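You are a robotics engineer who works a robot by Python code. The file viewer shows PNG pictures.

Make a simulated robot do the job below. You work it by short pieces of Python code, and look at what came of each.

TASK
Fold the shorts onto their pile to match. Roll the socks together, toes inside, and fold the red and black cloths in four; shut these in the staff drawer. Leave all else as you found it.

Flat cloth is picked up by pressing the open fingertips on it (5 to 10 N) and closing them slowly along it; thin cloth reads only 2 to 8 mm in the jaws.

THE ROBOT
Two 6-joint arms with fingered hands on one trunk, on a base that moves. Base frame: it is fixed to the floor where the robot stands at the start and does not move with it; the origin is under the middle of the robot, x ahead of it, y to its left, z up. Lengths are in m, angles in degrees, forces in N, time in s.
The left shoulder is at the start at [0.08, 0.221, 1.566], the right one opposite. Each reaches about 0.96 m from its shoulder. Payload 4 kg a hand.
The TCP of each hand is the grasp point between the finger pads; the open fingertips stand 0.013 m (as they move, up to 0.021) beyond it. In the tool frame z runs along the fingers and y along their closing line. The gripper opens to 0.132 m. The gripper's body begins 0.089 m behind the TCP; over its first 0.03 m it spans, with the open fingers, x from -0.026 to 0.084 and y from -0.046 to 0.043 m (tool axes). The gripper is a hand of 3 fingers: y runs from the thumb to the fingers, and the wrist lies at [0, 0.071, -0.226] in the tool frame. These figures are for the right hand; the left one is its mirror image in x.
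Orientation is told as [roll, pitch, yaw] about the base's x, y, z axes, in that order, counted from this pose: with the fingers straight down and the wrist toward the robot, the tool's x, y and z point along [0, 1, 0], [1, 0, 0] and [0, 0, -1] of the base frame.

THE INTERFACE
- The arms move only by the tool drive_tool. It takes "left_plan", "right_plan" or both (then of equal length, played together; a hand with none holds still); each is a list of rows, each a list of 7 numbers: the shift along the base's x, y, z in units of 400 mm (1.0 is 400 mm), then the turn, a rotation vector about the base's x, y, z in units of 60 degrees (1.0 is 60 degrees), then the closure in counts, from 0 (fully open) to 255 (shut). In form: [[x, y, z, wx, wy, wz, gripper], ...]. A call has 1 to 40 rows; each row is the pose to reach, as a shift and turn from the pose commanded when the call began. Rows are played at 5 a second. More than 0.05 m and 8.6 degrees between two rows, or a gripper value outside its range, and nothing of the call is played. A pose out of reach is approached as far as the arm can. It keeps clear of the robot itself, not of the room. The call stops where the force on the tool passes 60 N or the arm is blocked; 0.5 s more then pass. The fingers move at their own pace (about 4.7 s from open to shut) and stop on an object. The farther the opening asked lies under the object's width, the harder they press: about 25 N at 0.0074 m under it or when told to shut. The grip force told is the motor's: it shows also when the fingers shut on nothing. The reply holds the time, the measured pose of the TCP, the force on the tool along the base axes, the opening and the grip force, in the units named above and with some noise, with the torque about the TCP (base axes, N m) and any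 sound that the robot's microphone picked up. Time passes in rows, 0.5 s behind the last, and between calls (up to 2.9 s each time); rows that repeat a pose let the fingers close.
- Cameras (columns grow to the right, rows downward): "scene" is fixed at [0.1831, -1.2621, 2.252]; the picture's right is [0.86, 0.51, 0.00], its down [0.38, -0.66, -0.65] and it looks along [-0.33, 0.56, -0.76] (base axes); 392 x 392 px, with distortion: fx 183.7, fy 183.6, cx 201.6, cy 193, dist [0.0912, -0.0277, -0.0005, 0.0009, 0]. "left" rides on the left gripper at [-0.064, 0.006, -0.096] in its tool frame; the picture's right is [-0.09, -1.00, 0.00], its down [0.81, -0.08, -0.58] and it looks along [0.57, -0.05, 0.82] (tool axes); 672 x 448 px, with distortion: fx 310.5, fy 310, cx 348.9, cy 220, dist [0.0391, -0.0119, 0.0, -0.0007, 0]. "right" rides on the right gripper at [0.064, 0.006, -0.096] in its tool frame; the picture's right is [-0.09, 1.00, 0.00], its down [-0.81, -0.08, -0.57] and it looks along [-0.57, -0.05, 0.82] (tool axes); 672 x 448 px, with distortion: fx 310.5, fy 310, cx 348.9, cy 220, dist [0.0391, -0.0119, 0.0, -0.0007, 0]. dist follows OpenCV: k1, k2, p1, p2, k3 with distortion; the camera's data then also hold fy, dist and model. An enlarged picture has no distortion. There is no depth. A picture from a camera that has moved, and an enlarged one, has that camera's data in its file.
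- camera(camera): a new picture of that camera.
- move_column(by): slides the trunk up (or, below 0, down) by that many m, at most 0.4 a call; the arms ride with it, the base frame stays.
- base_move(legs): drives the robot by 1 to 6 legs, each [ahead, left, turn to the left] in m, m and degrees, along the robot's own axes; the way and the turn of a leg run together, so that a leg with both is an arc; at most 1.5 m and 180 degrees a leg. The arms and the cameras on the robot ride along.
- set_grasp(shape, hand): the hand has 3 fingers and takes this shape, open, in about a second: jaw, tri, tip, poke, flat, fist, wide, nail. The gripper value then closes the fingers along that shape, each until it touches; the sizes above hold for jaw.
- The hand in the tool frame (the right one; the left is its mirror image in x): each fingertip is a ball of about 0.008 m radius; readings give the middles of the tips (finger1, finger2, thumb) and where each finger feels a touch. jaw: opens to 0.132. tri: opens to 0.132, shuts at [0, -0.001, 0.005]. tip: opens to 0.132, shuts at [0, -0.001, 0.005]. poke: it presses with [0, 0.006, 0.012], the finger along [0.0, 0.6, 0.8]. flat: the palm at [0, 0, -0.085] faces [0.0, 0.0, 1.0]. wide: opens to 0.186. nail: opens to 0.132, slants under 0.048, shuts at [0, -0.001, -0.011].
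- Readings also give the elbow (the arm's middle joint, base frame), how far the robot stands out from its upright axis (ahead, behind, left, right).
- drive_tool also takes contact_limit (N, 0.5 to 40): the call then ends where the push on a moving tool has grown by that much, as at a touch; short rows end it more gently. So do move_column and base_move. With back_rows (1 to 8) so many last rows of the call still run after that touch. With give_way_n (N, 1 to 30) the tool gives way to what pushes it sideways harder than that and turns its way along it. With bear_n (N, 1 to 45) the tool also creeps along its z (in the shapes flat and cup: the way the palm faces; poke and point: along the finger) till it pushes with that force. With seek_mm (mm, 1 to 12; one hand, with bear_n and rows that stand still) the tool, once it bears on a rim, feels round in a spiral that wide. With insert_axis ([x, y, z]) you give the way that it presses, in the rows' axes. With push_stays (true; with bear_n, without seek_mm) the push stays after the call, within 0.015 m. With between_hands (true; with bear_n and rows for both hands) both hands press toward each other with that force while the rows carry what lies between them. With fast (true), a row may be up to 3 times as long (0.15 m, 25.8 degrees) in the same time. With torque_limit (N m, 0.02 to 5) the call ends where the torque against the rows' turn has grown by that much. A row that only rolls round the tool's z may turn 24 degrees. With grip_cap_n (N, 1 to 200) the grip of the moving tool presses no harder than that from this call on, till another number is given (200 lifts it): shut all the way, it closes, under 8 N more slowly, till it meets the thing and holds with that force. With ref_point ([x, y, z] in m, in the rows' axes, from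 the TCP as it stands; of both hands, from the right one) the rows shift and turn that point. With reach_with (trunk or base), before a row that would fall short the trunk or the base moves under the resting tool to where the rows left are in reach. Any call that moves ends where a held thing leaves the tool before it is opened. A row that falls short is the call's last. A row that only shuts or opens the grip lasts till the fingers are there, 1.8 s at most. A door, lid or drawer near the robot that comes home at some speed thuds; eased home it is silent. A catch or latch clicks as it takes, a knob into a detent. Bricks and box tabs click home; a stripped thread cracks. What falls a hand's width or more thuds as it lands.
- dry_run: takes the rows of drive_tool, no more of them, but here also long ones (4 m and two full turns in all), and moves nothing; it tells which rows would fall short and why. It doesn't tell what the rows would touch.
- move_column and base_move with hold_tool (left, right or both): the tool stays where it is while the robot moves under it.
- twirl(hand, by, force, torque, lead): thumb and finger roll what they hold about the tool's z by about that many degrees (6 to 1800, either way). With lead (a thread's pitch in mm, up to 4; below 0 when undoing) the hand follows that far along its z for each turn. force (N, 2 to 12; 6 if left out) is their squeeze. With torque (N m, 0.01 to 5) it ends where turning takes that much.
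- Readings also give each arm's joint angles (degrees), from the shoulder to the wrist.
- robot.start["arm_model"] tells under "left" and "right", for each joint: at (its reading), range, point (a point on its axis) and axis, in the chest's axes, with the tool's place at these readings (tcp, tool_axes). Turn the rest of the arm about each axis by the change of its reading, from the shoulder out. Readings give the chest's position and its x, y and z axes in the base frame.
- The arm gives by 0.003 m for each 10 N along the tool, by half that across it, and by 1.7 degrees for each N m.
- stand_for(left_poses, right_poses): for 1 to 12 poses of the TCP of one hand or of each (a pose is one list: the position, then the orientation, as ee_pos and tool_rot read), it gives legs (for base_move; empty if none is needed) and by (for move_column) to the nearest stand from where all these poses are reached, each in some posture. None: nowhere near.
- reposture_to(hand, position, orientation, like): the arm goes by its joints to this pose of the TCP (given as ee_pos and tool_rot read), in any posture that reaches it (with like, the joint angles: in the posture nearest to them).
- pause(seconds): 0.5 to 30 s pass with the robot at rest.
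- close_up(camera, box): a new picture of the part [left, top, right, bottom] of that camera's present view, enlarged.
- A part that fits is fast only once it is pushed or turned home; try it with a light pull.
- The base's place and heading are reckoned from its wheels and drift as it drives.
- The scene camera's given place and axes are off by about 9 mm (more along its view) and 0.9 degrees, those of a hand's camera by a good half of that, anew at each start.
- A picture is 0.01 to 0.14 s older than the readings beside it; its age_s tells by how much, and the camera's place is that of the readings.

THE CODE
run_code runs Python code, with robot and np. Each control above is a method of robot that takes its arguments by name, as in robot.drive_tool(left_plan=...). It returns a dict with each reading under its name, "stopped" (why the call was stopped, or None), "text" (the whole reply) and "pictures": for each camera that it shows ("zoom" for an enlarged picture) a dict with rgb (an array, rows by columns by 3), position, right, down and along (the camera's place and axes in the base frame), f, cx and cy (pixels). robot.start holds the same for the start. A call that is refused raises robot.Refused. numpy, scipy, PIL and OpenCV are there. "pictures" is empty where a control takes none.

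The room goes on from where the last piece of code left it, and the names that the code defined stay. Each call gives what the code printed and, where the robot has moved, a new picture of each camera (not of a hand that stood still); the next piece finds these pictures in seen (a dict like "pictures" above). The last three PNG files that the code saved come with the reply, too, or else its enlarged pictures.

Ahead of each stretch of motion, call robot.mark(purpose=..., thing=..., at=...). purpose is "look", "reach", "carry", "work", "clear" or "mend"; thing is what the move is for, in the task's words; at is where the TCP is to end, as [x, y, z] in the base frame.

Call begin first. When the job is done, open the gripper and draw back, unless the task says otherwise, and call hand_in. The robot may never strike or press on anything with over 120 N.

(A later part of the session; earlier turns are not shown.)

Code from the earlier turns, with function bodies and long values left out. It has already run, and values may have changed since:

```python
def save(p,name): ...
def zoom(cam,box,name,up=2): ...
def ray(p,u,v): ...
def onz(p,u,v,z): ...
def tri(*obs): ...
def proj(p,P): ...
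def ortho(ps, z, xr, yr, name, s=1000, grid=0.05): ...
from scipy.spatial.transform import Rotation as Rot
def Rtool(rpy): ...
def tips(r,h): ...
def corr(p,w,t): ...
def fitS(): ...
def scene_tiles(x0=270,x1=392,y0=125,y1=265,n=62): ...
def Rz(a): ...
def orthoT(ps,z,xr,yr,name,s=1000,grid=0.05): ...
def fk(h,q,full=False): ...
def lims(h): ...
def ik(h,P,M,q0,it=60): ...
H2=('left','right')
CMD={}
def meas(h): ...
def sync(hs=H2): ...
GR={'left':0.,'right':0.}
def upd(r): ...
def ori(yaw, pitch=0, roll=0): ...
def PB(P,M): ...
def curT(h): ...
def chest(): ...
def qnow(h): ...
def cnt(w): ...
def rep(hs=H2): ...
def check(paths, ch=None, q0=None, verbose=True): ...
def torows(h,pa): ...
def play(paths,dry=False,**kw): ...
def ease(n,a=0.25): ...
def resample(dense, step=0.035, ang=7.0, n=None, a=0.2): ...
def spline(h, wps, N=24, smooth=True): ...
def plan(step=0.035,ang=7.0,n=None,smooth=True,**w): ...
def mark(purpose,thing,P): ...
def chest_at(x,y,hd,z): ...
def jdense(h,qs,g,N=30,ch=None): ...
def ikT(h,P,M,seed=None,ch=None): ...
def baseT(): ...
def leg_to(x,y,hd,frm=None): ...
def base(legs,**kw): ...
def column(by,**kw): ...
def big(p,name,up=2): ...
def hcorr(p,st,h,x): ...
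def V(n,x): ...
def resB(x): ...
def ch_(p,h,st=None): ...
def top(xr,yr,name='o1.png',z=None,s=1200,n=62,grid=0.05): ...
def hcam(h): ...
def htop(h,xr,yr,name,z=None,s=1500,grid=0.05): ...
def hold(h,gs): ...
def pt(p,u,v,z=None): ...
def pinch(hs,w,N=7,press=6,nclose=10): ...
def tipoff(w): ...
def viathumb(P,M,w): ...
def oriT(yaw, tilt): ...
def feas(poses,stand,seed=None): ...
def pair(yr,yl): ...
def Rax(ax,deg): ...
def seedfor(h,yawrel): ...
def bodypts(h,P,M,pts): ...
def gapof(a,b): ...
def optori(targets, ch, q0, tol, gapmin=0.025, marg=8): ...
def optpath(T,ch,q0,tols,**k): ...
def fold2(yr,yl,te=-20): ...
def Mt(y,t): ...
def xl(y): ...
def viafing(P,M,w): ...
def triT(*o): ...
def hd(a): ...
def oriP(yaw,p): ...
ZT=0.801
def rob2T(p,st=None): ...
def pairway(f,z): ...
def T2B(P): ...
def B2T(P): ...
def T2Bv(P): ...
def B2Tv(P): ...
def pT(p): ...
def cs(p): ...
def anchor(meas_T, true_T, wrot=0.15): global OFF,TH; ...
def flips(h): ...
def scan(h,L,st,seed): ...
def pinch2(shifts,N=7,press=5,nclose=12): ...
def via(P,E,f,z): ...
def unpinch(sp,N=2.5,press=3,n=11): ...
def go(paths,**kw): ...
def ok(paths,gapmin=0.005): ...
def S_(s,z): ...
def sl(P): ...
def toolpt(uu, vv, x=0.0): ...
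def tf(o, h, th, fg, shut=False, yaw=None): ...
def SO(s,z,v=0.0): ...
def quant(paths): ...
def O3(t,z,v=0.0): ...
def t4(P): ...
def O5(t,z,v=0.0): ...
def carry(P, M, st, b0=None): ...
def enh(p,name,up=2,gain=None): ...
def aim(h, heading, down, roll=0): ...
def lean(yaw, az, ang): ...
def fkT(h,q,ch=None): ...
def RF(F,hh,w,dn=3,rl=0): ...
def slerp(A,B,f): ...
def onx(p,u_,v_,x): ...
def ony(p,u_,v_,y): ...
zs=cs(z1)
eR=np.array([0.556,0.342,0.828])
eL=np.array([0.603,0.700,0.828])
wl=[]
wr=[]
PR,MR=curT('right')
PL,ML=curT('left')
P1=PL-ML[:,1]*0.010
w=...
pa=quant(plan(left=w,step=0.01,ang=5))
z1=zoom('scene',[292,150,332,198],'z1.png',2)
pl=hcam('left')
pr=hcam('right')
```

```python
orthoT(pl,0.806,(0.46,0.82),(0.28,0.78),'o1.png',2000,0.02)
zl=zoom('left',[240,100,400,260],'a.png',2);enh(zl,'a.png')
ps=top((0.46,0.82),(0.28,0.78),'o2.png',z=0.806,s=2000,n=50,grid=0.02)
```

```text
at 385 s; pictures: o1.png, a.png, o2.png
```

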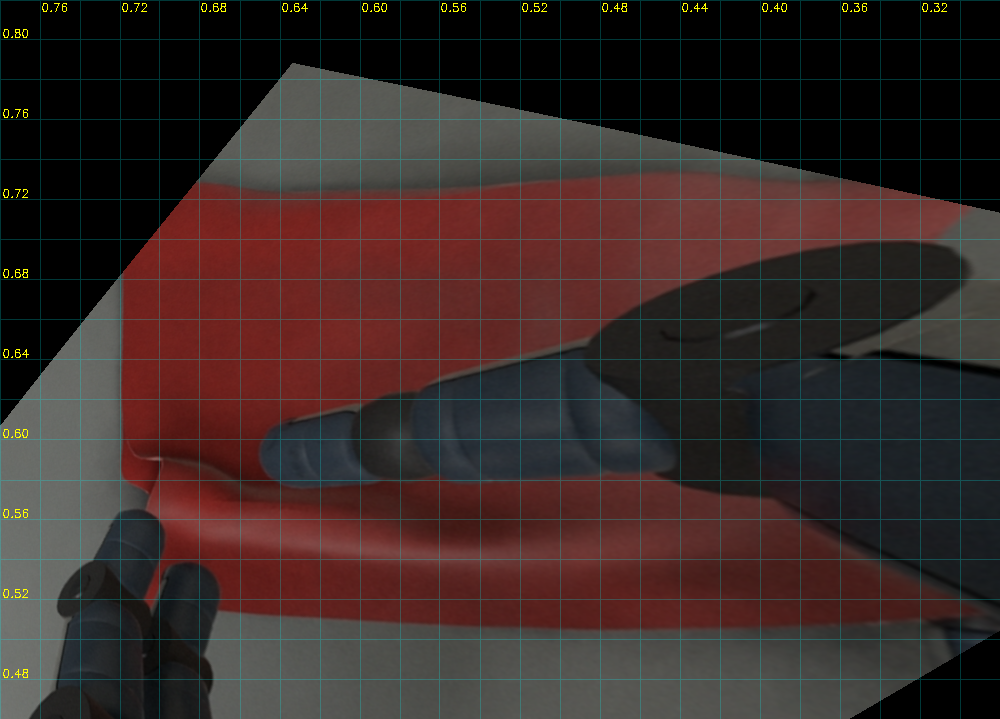

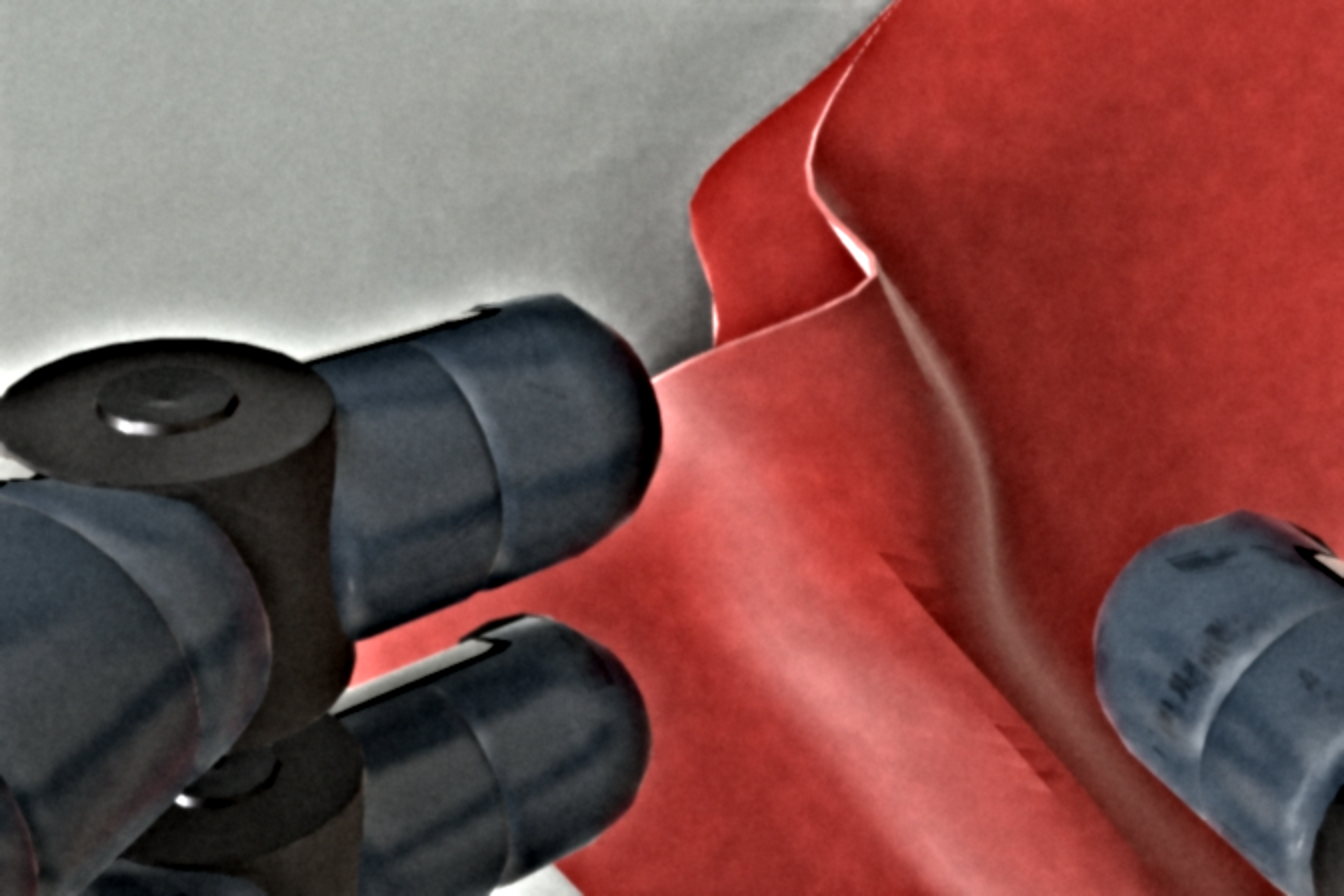

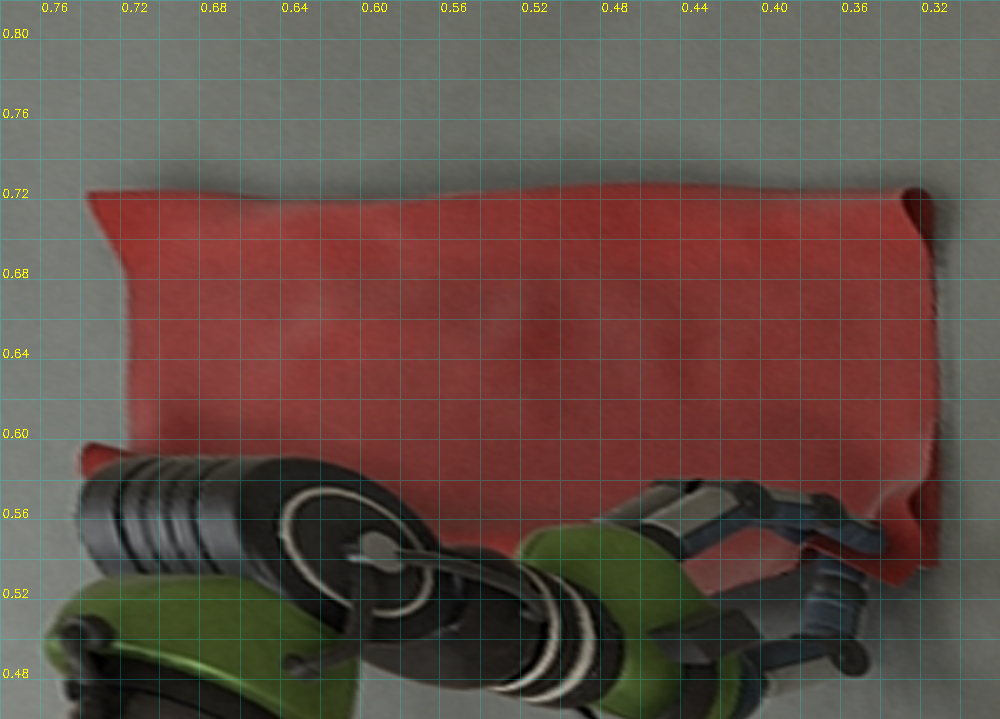

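```python
def flip(x,yaw,y0=0.695,y1=0.335,tl=35):
    return [([x,y0,0.87],ori(yaw)),([x,y0,0.812],ori(yaw)),([x,y0-0.05,0.92],lean(yaw,90,0)),([x,(y0+y1)/2,0.98],lean(yaw,90,tl*0.4)),([x,y1+0.05,0.92],lean(yaw,90,tl*0.8)),([x,y1,0.825],lean(yaw,90,tl))]
res=[]
import itertools
opts={'A':({'left':flip(0.58,135),'right':flip(0.725,-90)},(15,30,45)),'B':({'left':flip(0.725,90),'right':flip(0.58,135)},(0,-15,-30,-45))}
for nm,(poses,hs) in opts.items():
  for hh in hs:
    for x,y,zc in itertools.product((0.12,0.2,0.28),(0.2,0.3,0.4,0.5,0.6,0.7),(1.45,1.55)):
        sd={h:np.array([0,10,80,0,-70,0.]) for h in H2}
        for h in H2:
            yw={'A':{'left':135,'right':-90},'B':{'left':90,'right':135}}[nm][h]-hh
            sd[h][5]=(yw if h=='left' else -yw)*0.85;sd[h][3]=35*np.sign(sd[h][5])
        r=feas(poses,(x,y,hh,zc),sd)
        if min(r['left'],r['right'])>3 and r['gap']>0: res.append((min(r['left'],r['right']),nm,x,y,hh,zc,r))
res.sort(key=lambda t:-min(t[0],20)-t[-1]['gap']*300)
for r in res[:14]: print(r)
```

```text
(17, 'A', 0.28, 0.2, 45, 1.45, {'left': 17, 'right': 21, 'gap': np.float64(0.039)})
at 385 s; pictures: none, as the robot has not moved
```

```python
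import inspect
print(baseT(),chest()[0],curT('left')[0],curT('right')[0],GR)
ps=top((0.42,1.15),(0.2,1.15),'o1.png',s=1000)
p=zoom('scene',[230,100,392,262],'z1.png',2)
```

```text
(np.float64(0.045474266343928774), np.float64(0.5634848654222704), np.float64(0.2624193186156152)) [-0.0956  0.564   1.5503] [0.57469282 0.70957212 0.89412584] [0.542 0.34  0.821] {'left': np.float64(200.9090909090909), 'right': np.float64(255.0)}
at 385 s; pictures: o1.png, z1.png
```

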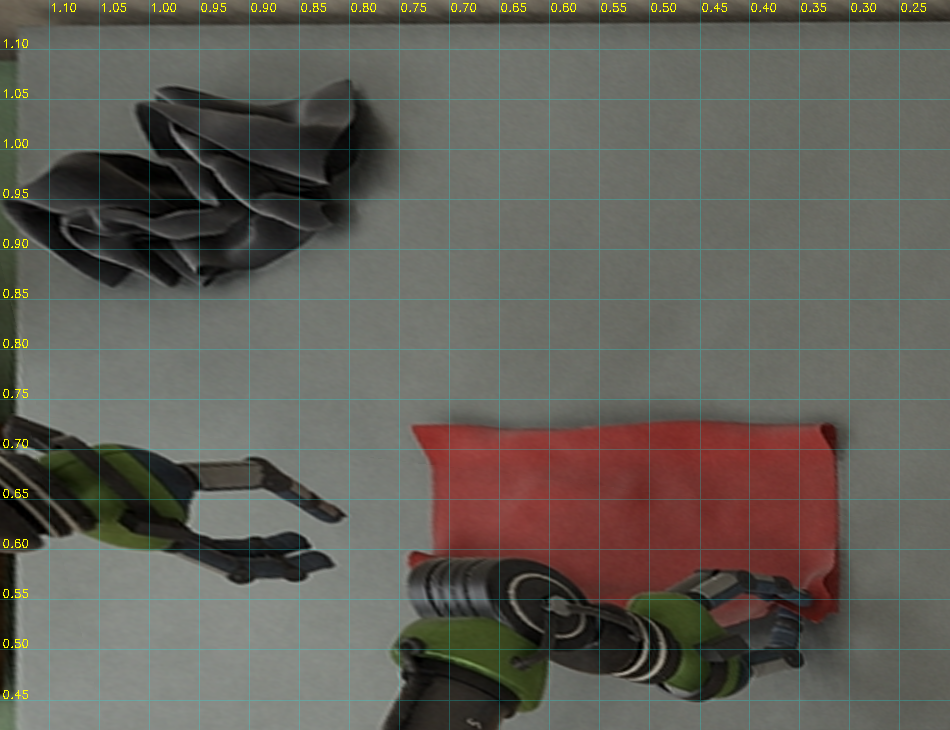

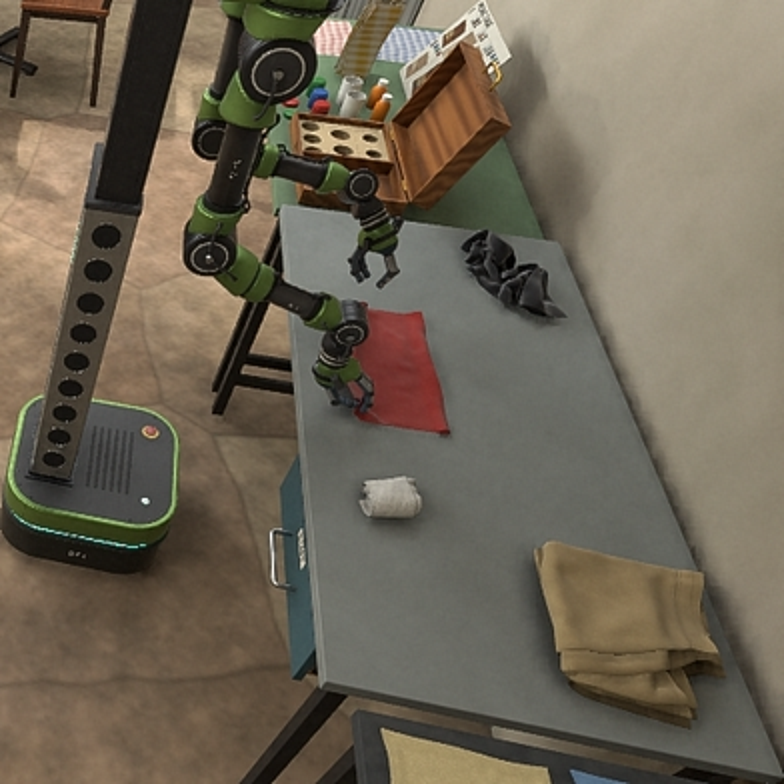

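```python
pl=hcam('left');enh(pl,'l1.png',2,gain=1.2)
pr=hcam('right');enh(pr,'r1.png',2,gain=1.2)
orthoT(pl,ZT+0.004,(0.45,0.8),(0.45,0.8),'o2.png',2000,0.02)
```

```text
at 385 s; pictures: l1.png, r1.png, o2.png
```

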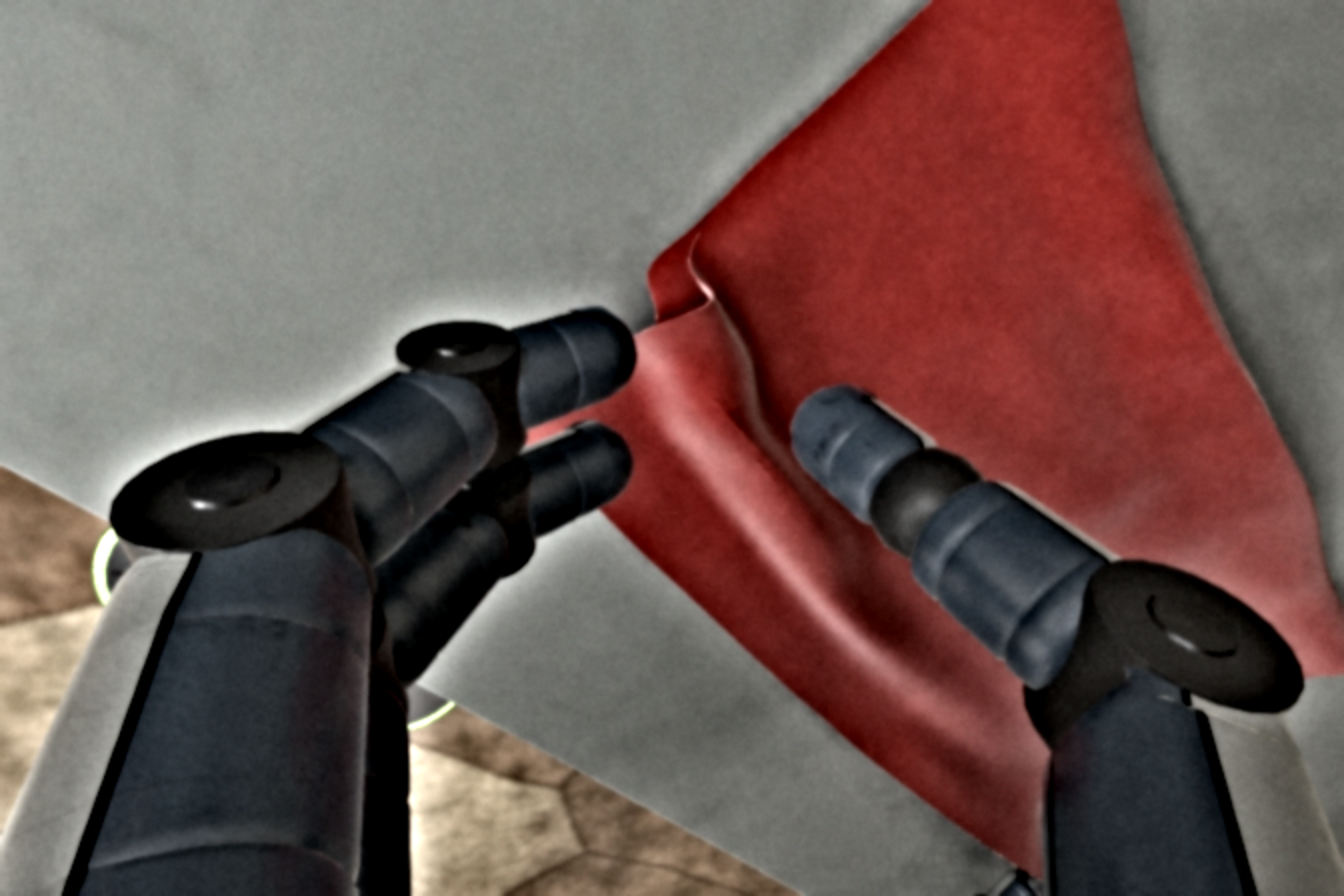

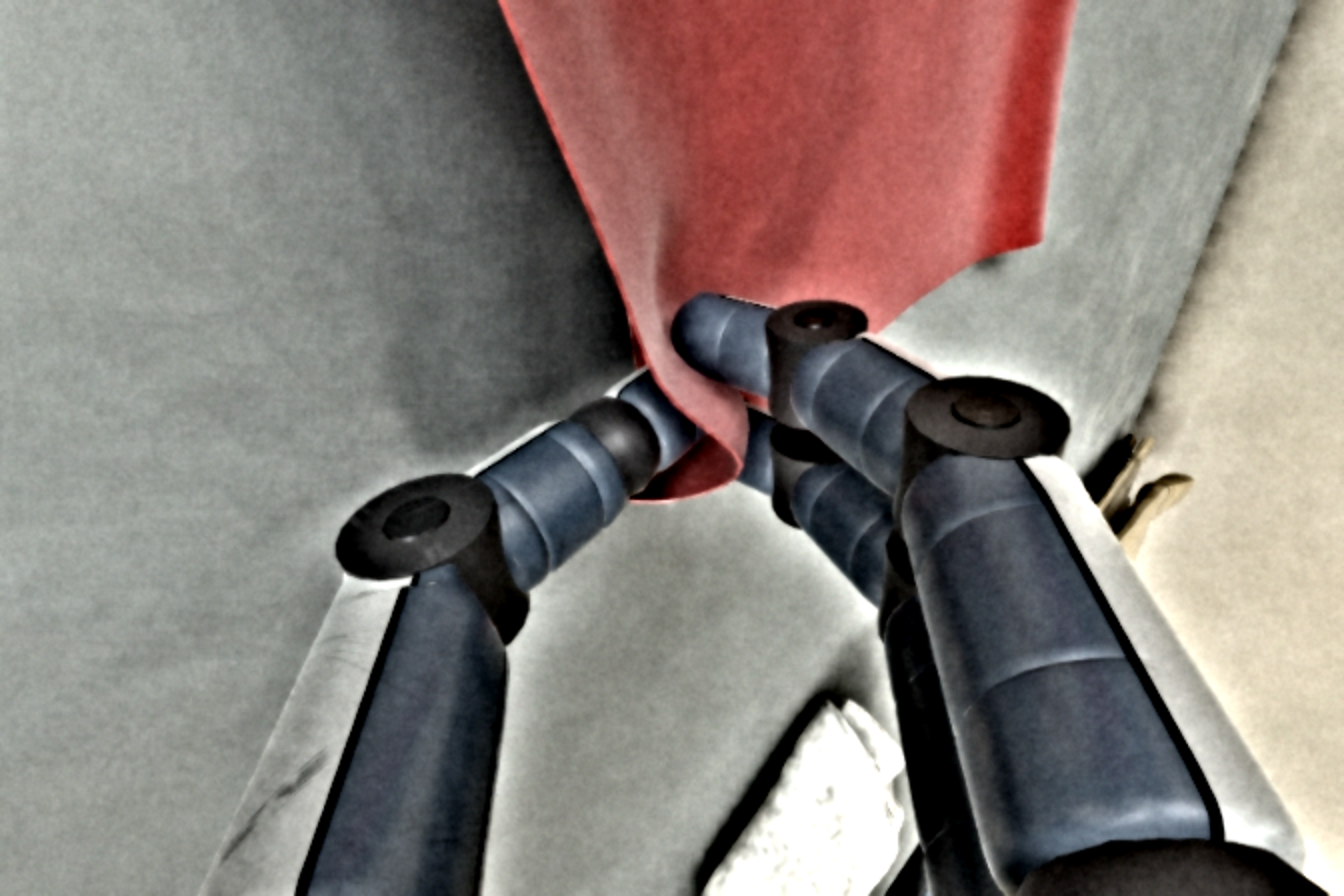

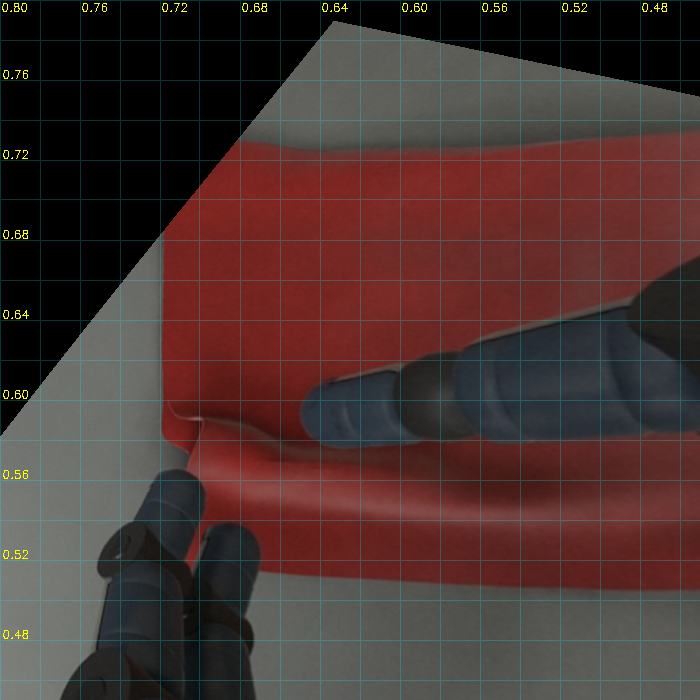

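```python
CMD['left']=meas('left')
M=lean(90,0,10)
pa=quant(plan(left=[([0.635,0.66,0.885],lean(112,0,12),cnt(0.06)),([0.672,0.628,0.828],M,cnt(0.10))],step=0.02,ang=6))
check(pa);ok(pa)
t=np.array([[0.012,tipoff(0.1),0.005],[-0.012,tipoff(0.1),0.005],[0,-tipoff(0.1),0.004]])@M.T+[0.672,0.628,0.828];print(t)
```

```text
left n 10 maxerr 0.0001 bad [] margin [ 98.  63.  17. 113.  57.  57.] maxdq 13 wall 0.738 low 0.850 qend [ -9.  37.  19.  51. -52.  64.]
[[0.66105055 0.6865     0.82099218]
 [0.68468593 0.6865     0.82515974]
 [0.67269459 0.5695     0.82406077]]
at 385 s; pictures: none, as the robot has not moved
```

```python
def level(M,w):
    # small roll about the tool's x so that the lower finger and the thumb stand equally high
    best=None
    for a in np.arange(-12,12,0.1):
        M2=M@Rot.from_euler('x',a,degrees=True).as_matrix()
        t=np.array([[0.012,tipoff(w),0.005],[-0.012,tipoff(w),0.005],[0,-tipoff(w),0.004]])@M2.T
        e=abs(min(t[0,2],t[1,2])-t[2,2])
        if best is None or e<best[0]: best=(e,M2,t)
    return best[1],best[2]
for ln in (15,22,28):
    M,t=level(lean(90,0,ln),0.10)
    pa=quant(plan(left=[([0.635,0.66,0.885],lean(112,0,18),cnt(0.06)),([0.675,0.628,0.826],M,cnt(0.10)),([0.675,0.628,0.812],M,None),([0.725,0.628,0.812],M,None)],step=0.02,ang=6))
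    check(pa);print(t.round(4))
```

```text
left n 14 maxerr 0.0411 bad [10, 11, 12, 13] margin [ 96.  63.   2. 105.  63.  57.] maxdq 24 wall 0.781 low 0.835 qend [-10.  45.   4.  54. -40.  56.]
[[-0.0109  0.0586 -0.0059]
 [ 0.0123  0.0586  0.0004]
 [ 0.0016 -0.0583 -0.0059]]
left n 14 maxerr 0.0288 bad [11, 12, 13] margin [ 95.  63.  15. 107.  65.  57.] maxdq 12 wall 0.767 low 0.834 qend [-11.  34.  22.  51. -40.  58.]
[[-0.0104  0.0587 -0.0064]
 [ 0.0119  0.0587  0.0026]
 [ 0.0026 -0.0582 -0.0064]]
left n 14 maxerr 0.0216 bad [12, 13] margin [95. 63. 13. 98. 65. 57.] maxdq 18 wall 0.755 low 0.832 qend [-11.  33.  22.  57. -35.  50.]
[[-0.01    0.0587 -0.0068]
 [ 0.0112  0.0587  0.0045]
 [ 0.0036 -0.0581 -0.0068]]
at 385 s; pictures: none, as the robot has not moved
```

```python
M,t=level(lean(90,0,12),0.10)
b=baseT()
for z in (1.50,1.47,1.45):
    L=[curT('left')[:2],([0.675,0.628,0.826],M),([0.725,0.628,0.812],M)]
    print(z,scan('left',L,(b[0],b[1],b[2],z),qnow('left')),scan('right',[curT('right')[:2],([0.50,0.34,0.83],lean(0,0,44)),([0.50,0.34,0.9],lean(0,0,44)),([0.68,0.38,0.82],lean(0,0,35))],(b[0],b[1],b[2],z),qnow('right')))
print(t)
```

```text
1.5 [48, 46, -14] [38, 37, 25, 33]
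1.47 [44, 48, 27] [33, 32, 20, 27]
1.45 [40, 44, 37] [29, 29, 17, 23]
[[-0.0110595   0.05862258 -0.00568597]
 [ 0.01241605  0.05862258 -0.00069609]
 [ 0.00119211 -0.05835559 -0.00560842]]
at 385 s; pictures: none, as the robot has not moved
```

```python
mark('reach','red cloth',[0.675,0.628,0.826])
r=column(-0.09,hold_tool='both');print(r['stopped'],chest()[0],curT('left')[0],curT('right')[0],r['right_force'] if 'right_force' in r else [k for k in r if 'force' in k])
pa=quant(plan(left=[([0.635,0.66,0.882],lean(112,0,13),cnt(0.07)),([0.675,0.628,0.824],M,cnt(0.10))],step=0.02,ang=6))
check(pa);go(pa);rep(['left','right'])
htop('left',(0.45,0.8),(0.4,0.8),'o2.png',s=2000,grid=0.02);big(hcam('left'),'l1.png',2)
```

```text
None [-0.0959  0.564   1.4601] [0.57304345 0.70900218 0.8949    ] [0.54053071 0.33994135 0.8224    ] ['left_ft_force', 'left_gripper_force', 'right_ft_force', 'right_gripper_force']
left n 10 maxerr 0.0000 bad [] margin [ 97.  62.  44. 125.  46.  46.] maxdq 6 wall 0.737 low 0.847 qend [-10.  23.  60.  39. -68.  86.]
t 389.6 stopped: None base [-0.0964, 0.5656, 15.7] chest z 1.4601
  left T [0.6752 0.6273 0.8238] rot [-11.8, -1.6, 105.7] F [0.4, -0.1, 0.3] open 0.1018 gf 0.0 q [-10.2  22.1  60.9  38.7 -68.9  86.2]
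  right T [0.5403 0.3395 0.8215] rot [-0.3, -44.0, 15.4] F [1.2, 0.6, 0.4] open 0.0 gf 25.4 q [  0.  -10.6  98.5  -0.3 -83.7   0.2]
at 390 s; pictures: scene, left, o2.png, l1.png
```

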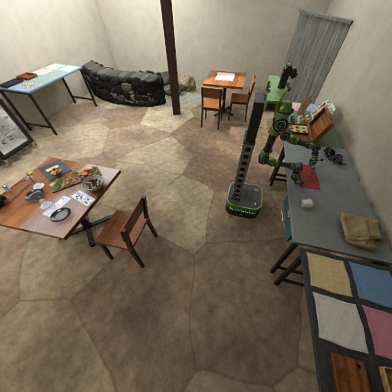

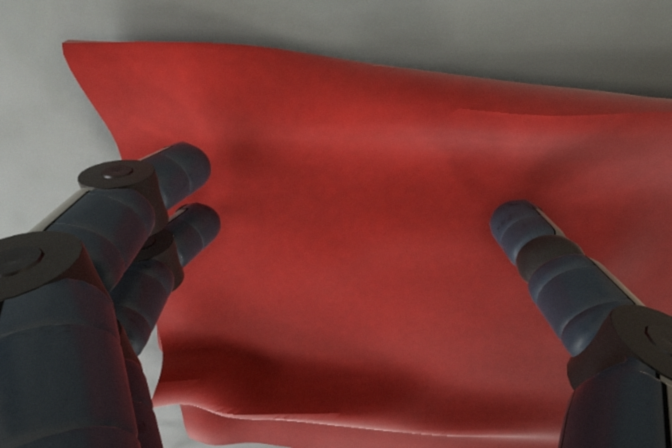

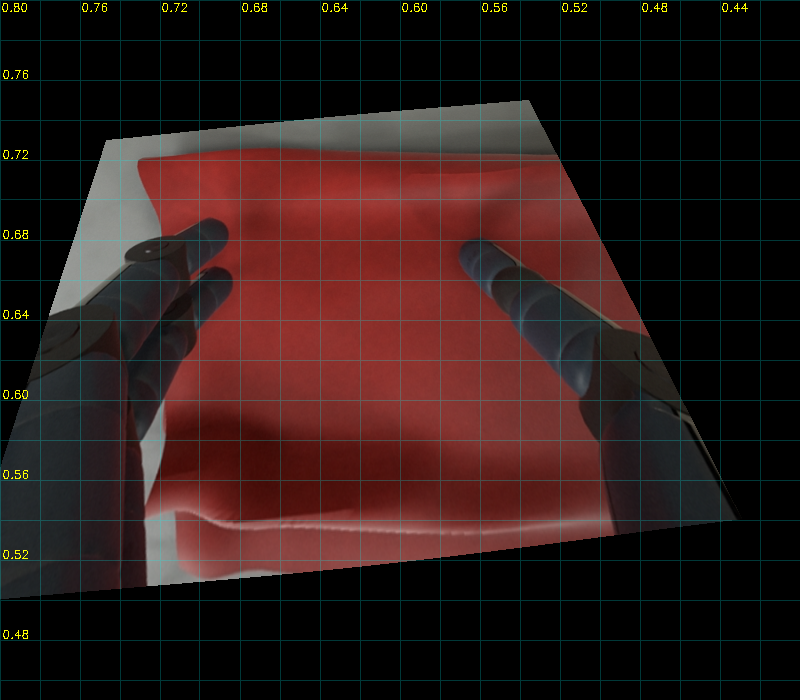

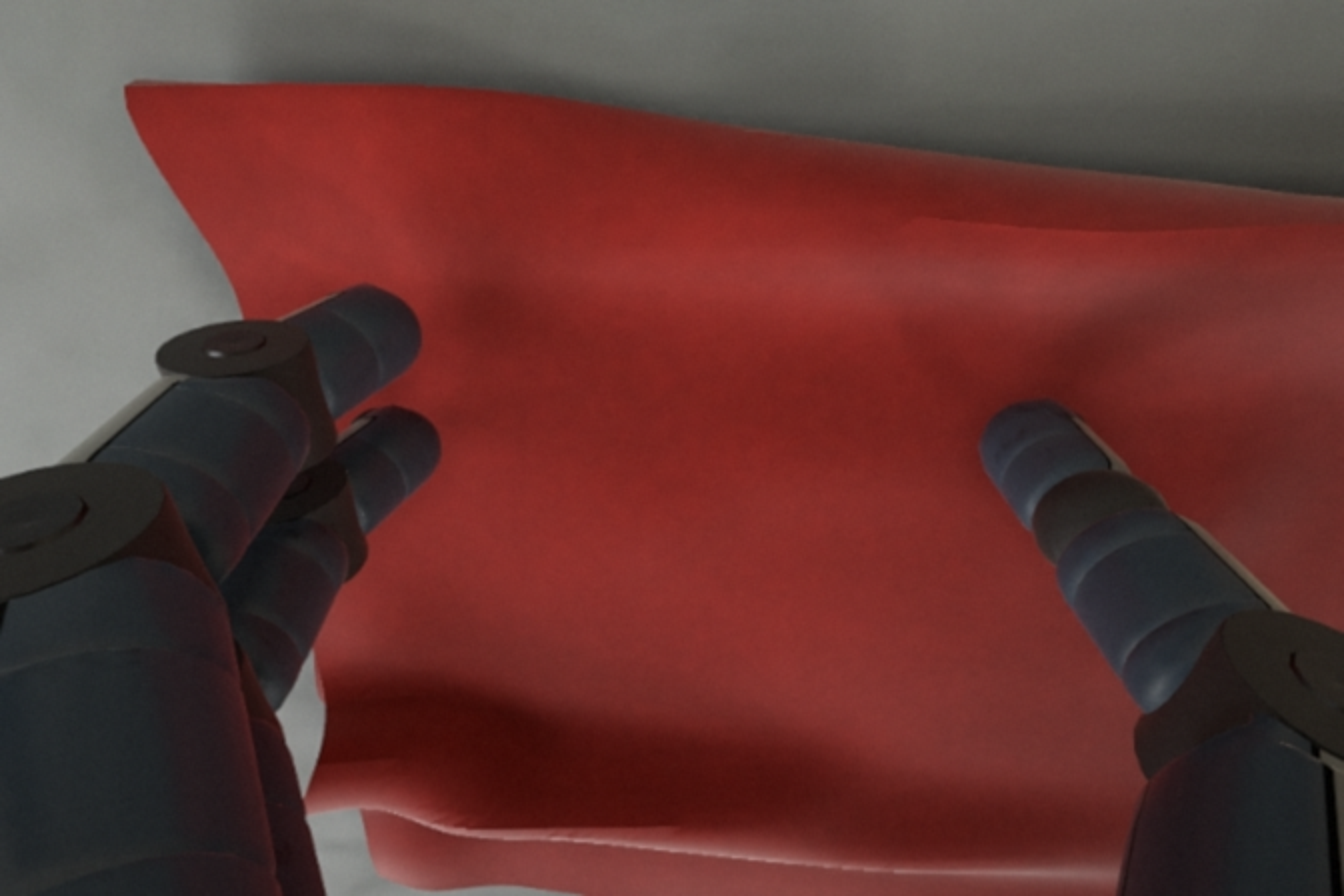

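```python
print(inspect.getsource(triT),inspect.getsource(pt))
p1=dict(pl);p1['up']=2;p2=big(hcam('left'),'l1.png',2)
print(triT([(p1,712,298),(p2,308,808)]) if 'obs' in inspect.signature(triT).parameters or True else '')
z=zoom('scene',[296,150,326,180],'z1.png',2)
```

```text
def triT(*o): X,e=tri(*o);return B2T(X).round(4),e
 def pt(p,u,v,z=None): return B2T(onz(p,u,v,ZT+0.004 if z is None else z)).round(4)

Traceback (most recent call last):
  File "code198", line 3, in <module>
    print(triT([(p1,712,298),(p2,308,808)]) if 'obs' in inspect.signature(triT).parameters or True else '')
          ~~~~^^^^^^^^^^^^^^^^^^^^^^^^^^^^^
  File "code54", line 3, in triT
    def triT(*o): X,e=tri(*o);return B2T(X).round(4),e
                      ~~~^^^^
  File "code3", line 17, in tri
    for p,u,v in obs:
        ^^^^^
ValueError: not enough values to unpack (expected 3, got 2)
at 390 s; pictures: l1.png
```

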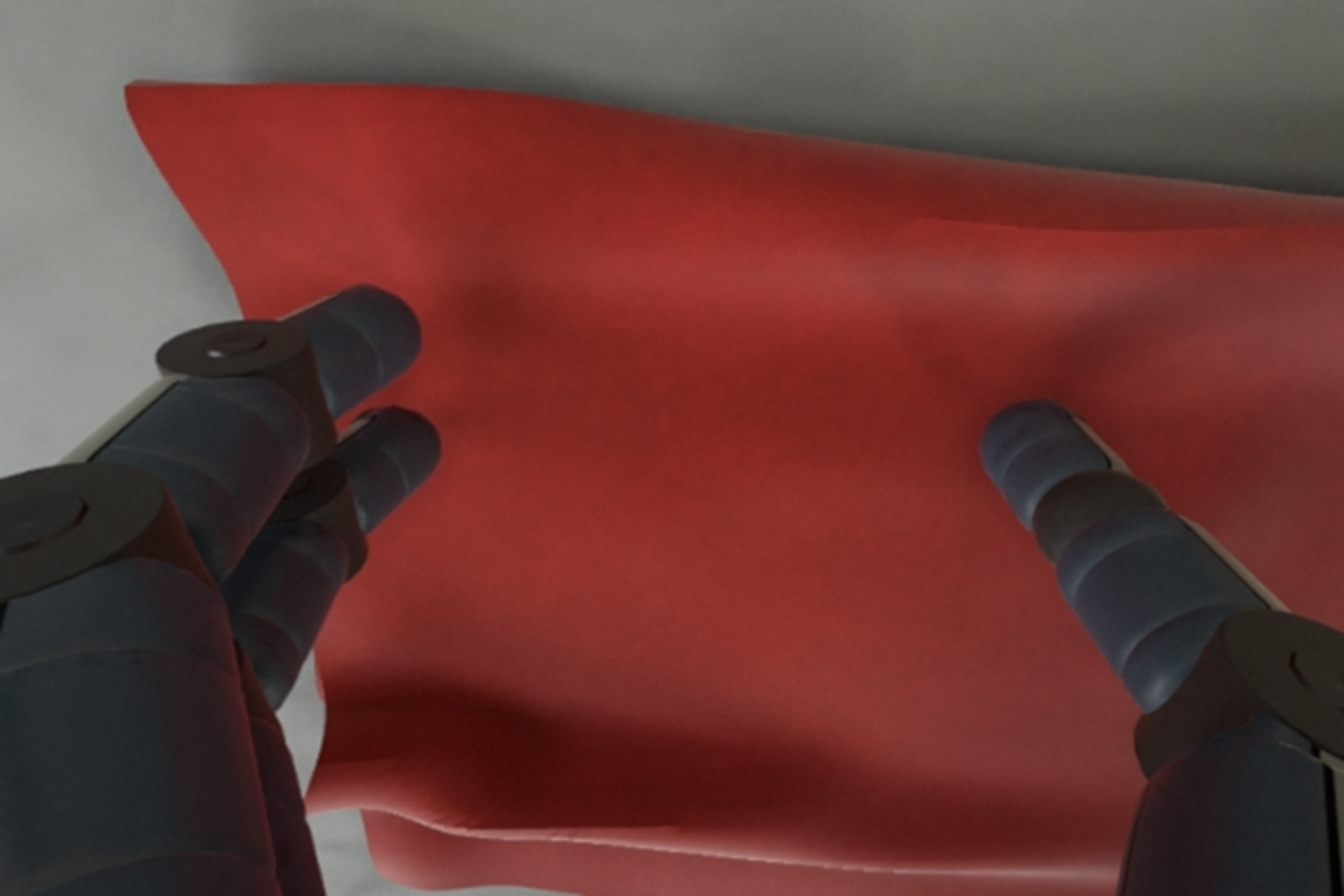

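```python
print(triT((p1,712,298),(p2,308,808)),triT((p1,695,250),(p2,320,690)),pt(p1,650,272),pt(p2,375,875))
z=zoom('scene',[296,150,326,180],'z1.png',2)
z2=zoom('left',[120,320,312,448],'z2.png',2)
```

```text
(array([0.5879, 0.7056, 0.8342]), [0.0028, 0.0028]) (array([0.5947, 0.7139, 0.8113]), [0.0009, 0.0009]) [0.5815 0.7174 0.805 ] [0.5161 0.711  0.805 ]
at 390 s; pictures: z1.png, z2.png
```

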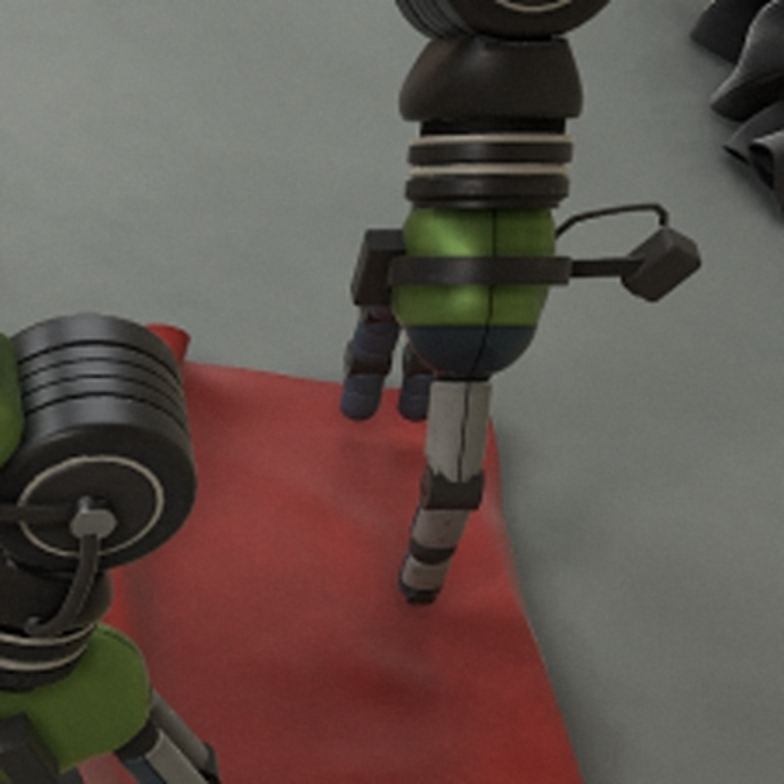

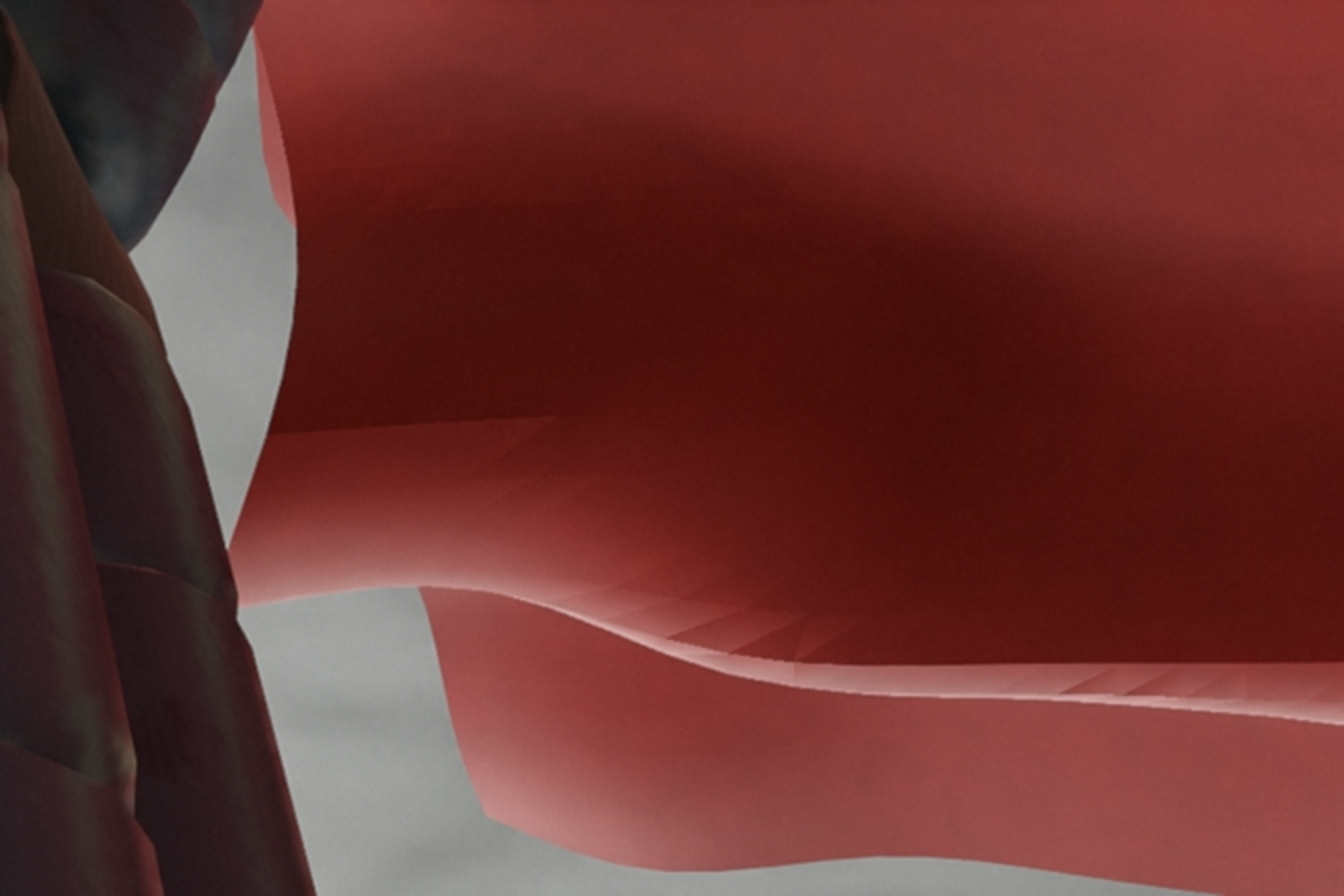

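```python
mark('work','red cloth',[0.725,0.628,0.818])
P,Mb=CMD['left'];g=GR['left']
rows=[(P+[0,0,-0.004],Mb,g)]*2+[(P+[0,0,-0.004]+T2Bv([0.05*f,0,0]),Mb,g) for f in ease(7,0.2)]
r=play({'left':rows},bear_n=2.5);rep(['left','right'])
htop('left',(0.45,0.85),(0.4,0.8),'o2.png',s=2000,grid=0.02);big(hcam('left'),'l1.png',2)
z=zoom('scene',[290,148,345,203],'z1.png',2)
```

```text
t 392.0 stopped: None base [-0.0963, 0.5656, 15.7] chest z 1.46
  left T [0.7261 0.6279 0.8177] rot [-11.8, -1.6, 105.7] F [-0.1, -0.5, 0.3] open 0.101 gf 0.1 q [ -9.3  34.3  39.9  41.3 -62.8  79.2]
  right T [0.5404 0.3395 0.8215] rot [-0.3, -44.0, 15.4] F [0.7, 0.5, 0.4] open 0.0 gf 25.4 q [  0.  -10.6  98.5  -0.3 -83.7   0.2]
at 392 s; pictures: scene, left, o2.png, l1.png, z1.png
```

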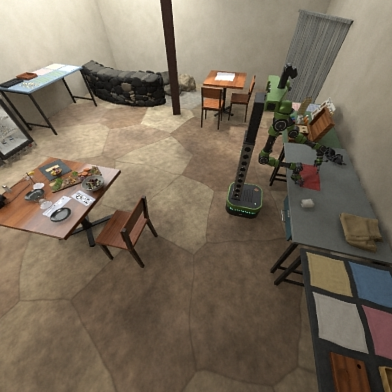

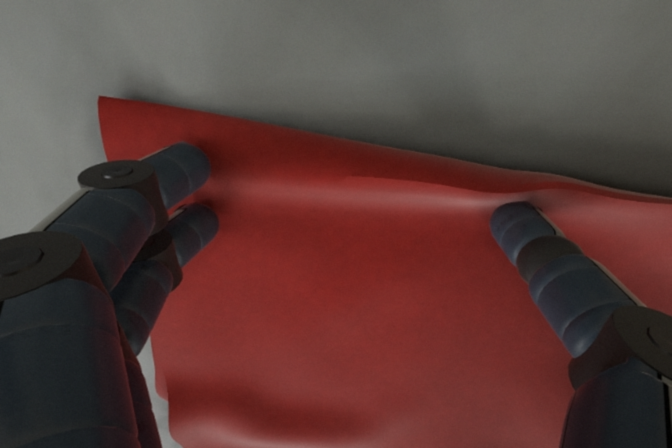

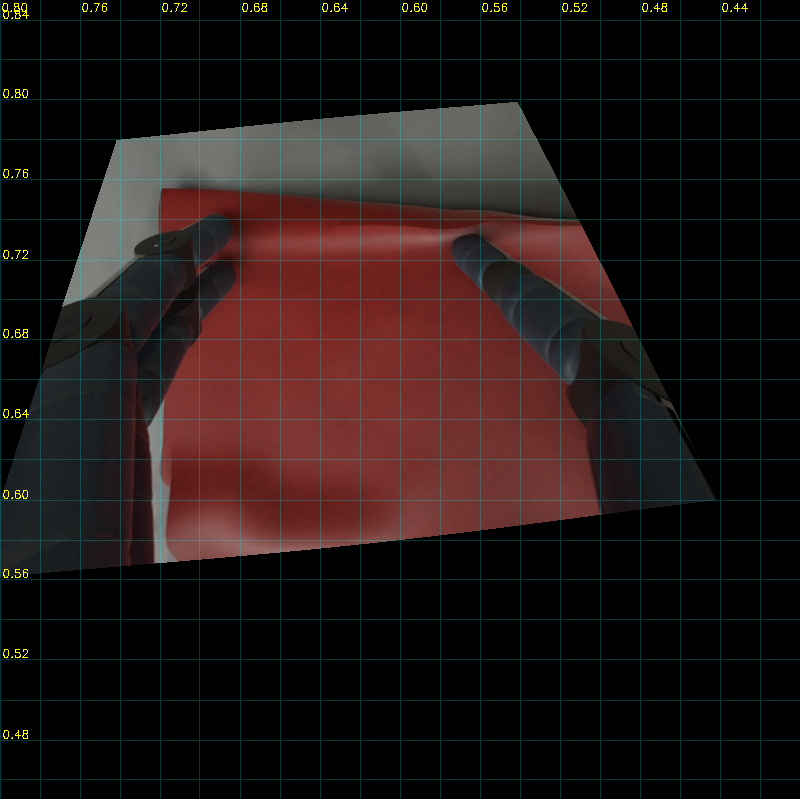

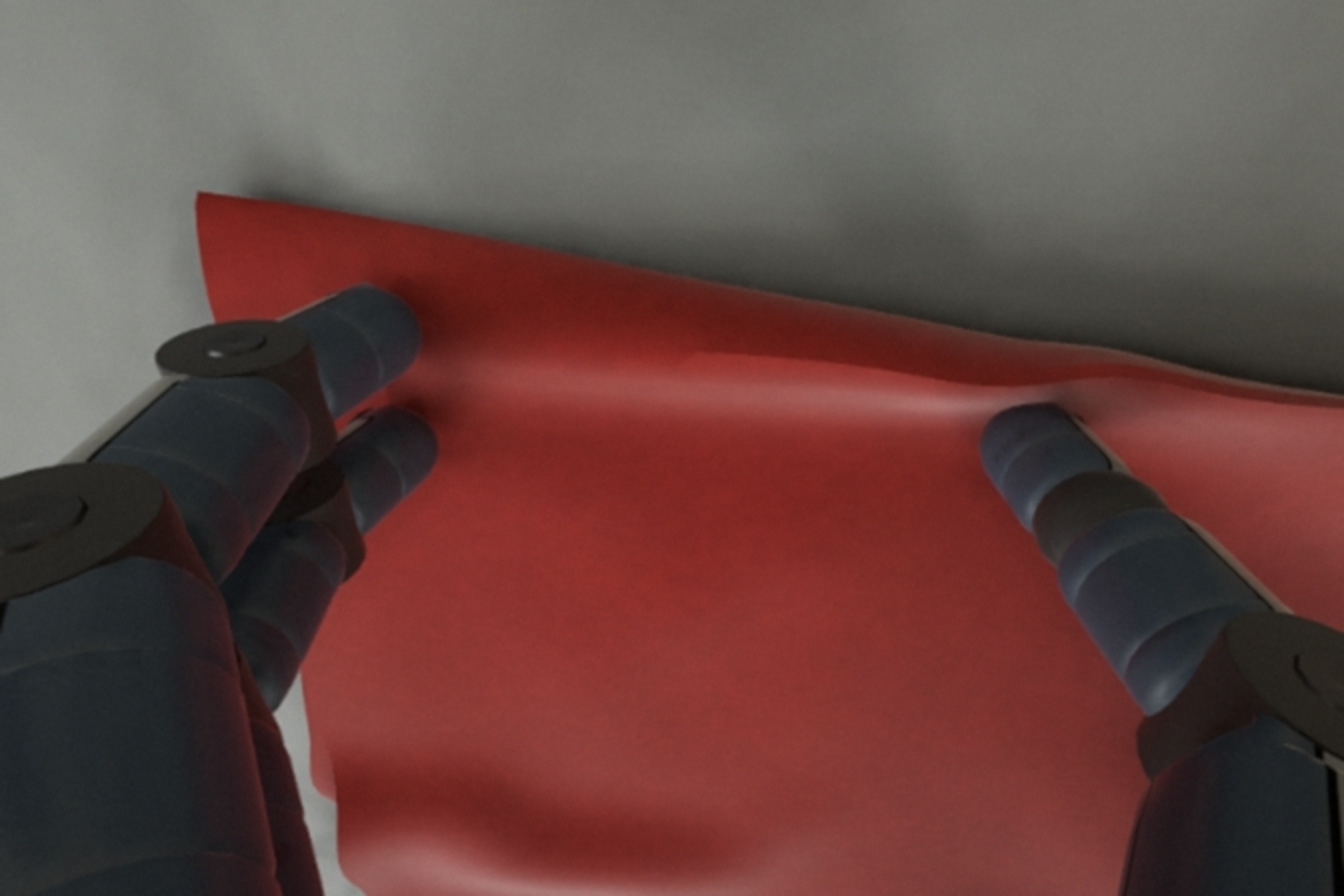

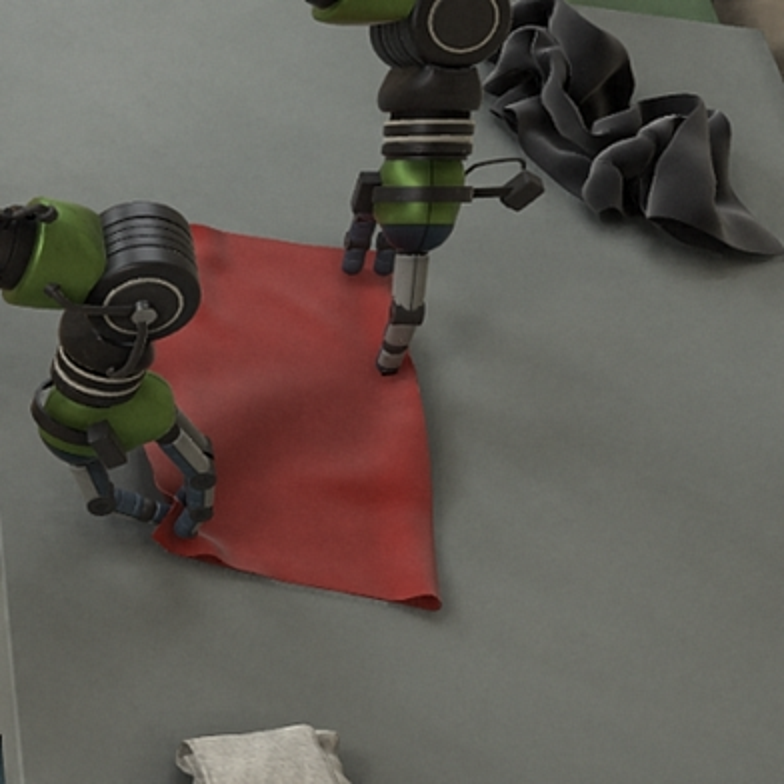

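```python
mark('mend','red cloth',[0.565,0.69,0.875])
M=lean(135,0,10)
pa=quant(plan(left=[([0.715,0.63,0.85],None,None),([0.64,0.66,0.89],lean(112,0,11),cnt(0.06)),([0.565,0.69,0.878],M,cnt(0.035))],step=0.022,ang=6))
check(pa);go(pa);rep(['left'])
p3=htop('left',(0.45,0.85),(0.3,0.8),'o2.png',s=2000,grid=0.02);enh(p3,'l1.png',2,gain=1.2)
```

```text
left n 12 maxerr 0.0000 bad [] margin [ 98.  62.  40. 123.  45.  39.] maxdq 9 wall 0.787 low 0.850 qend [ -7.  -4. 102.  27. -58. 133.]
t 395.2 stopped: None base [-0.0964, 0.5656, 15.7] chest z 1.4601
  left T [0.5647 0.6903 0.8785] rot [-7.0, 6.8, 150.0] F [1.3, -0.4, 0.4] open 0.0325 gf 0.0 q [ -7.   -4.1 102.1  26.6 -58.1 133.3]
at 395 s; pictures: scene, left, o2.png, l1.png
```

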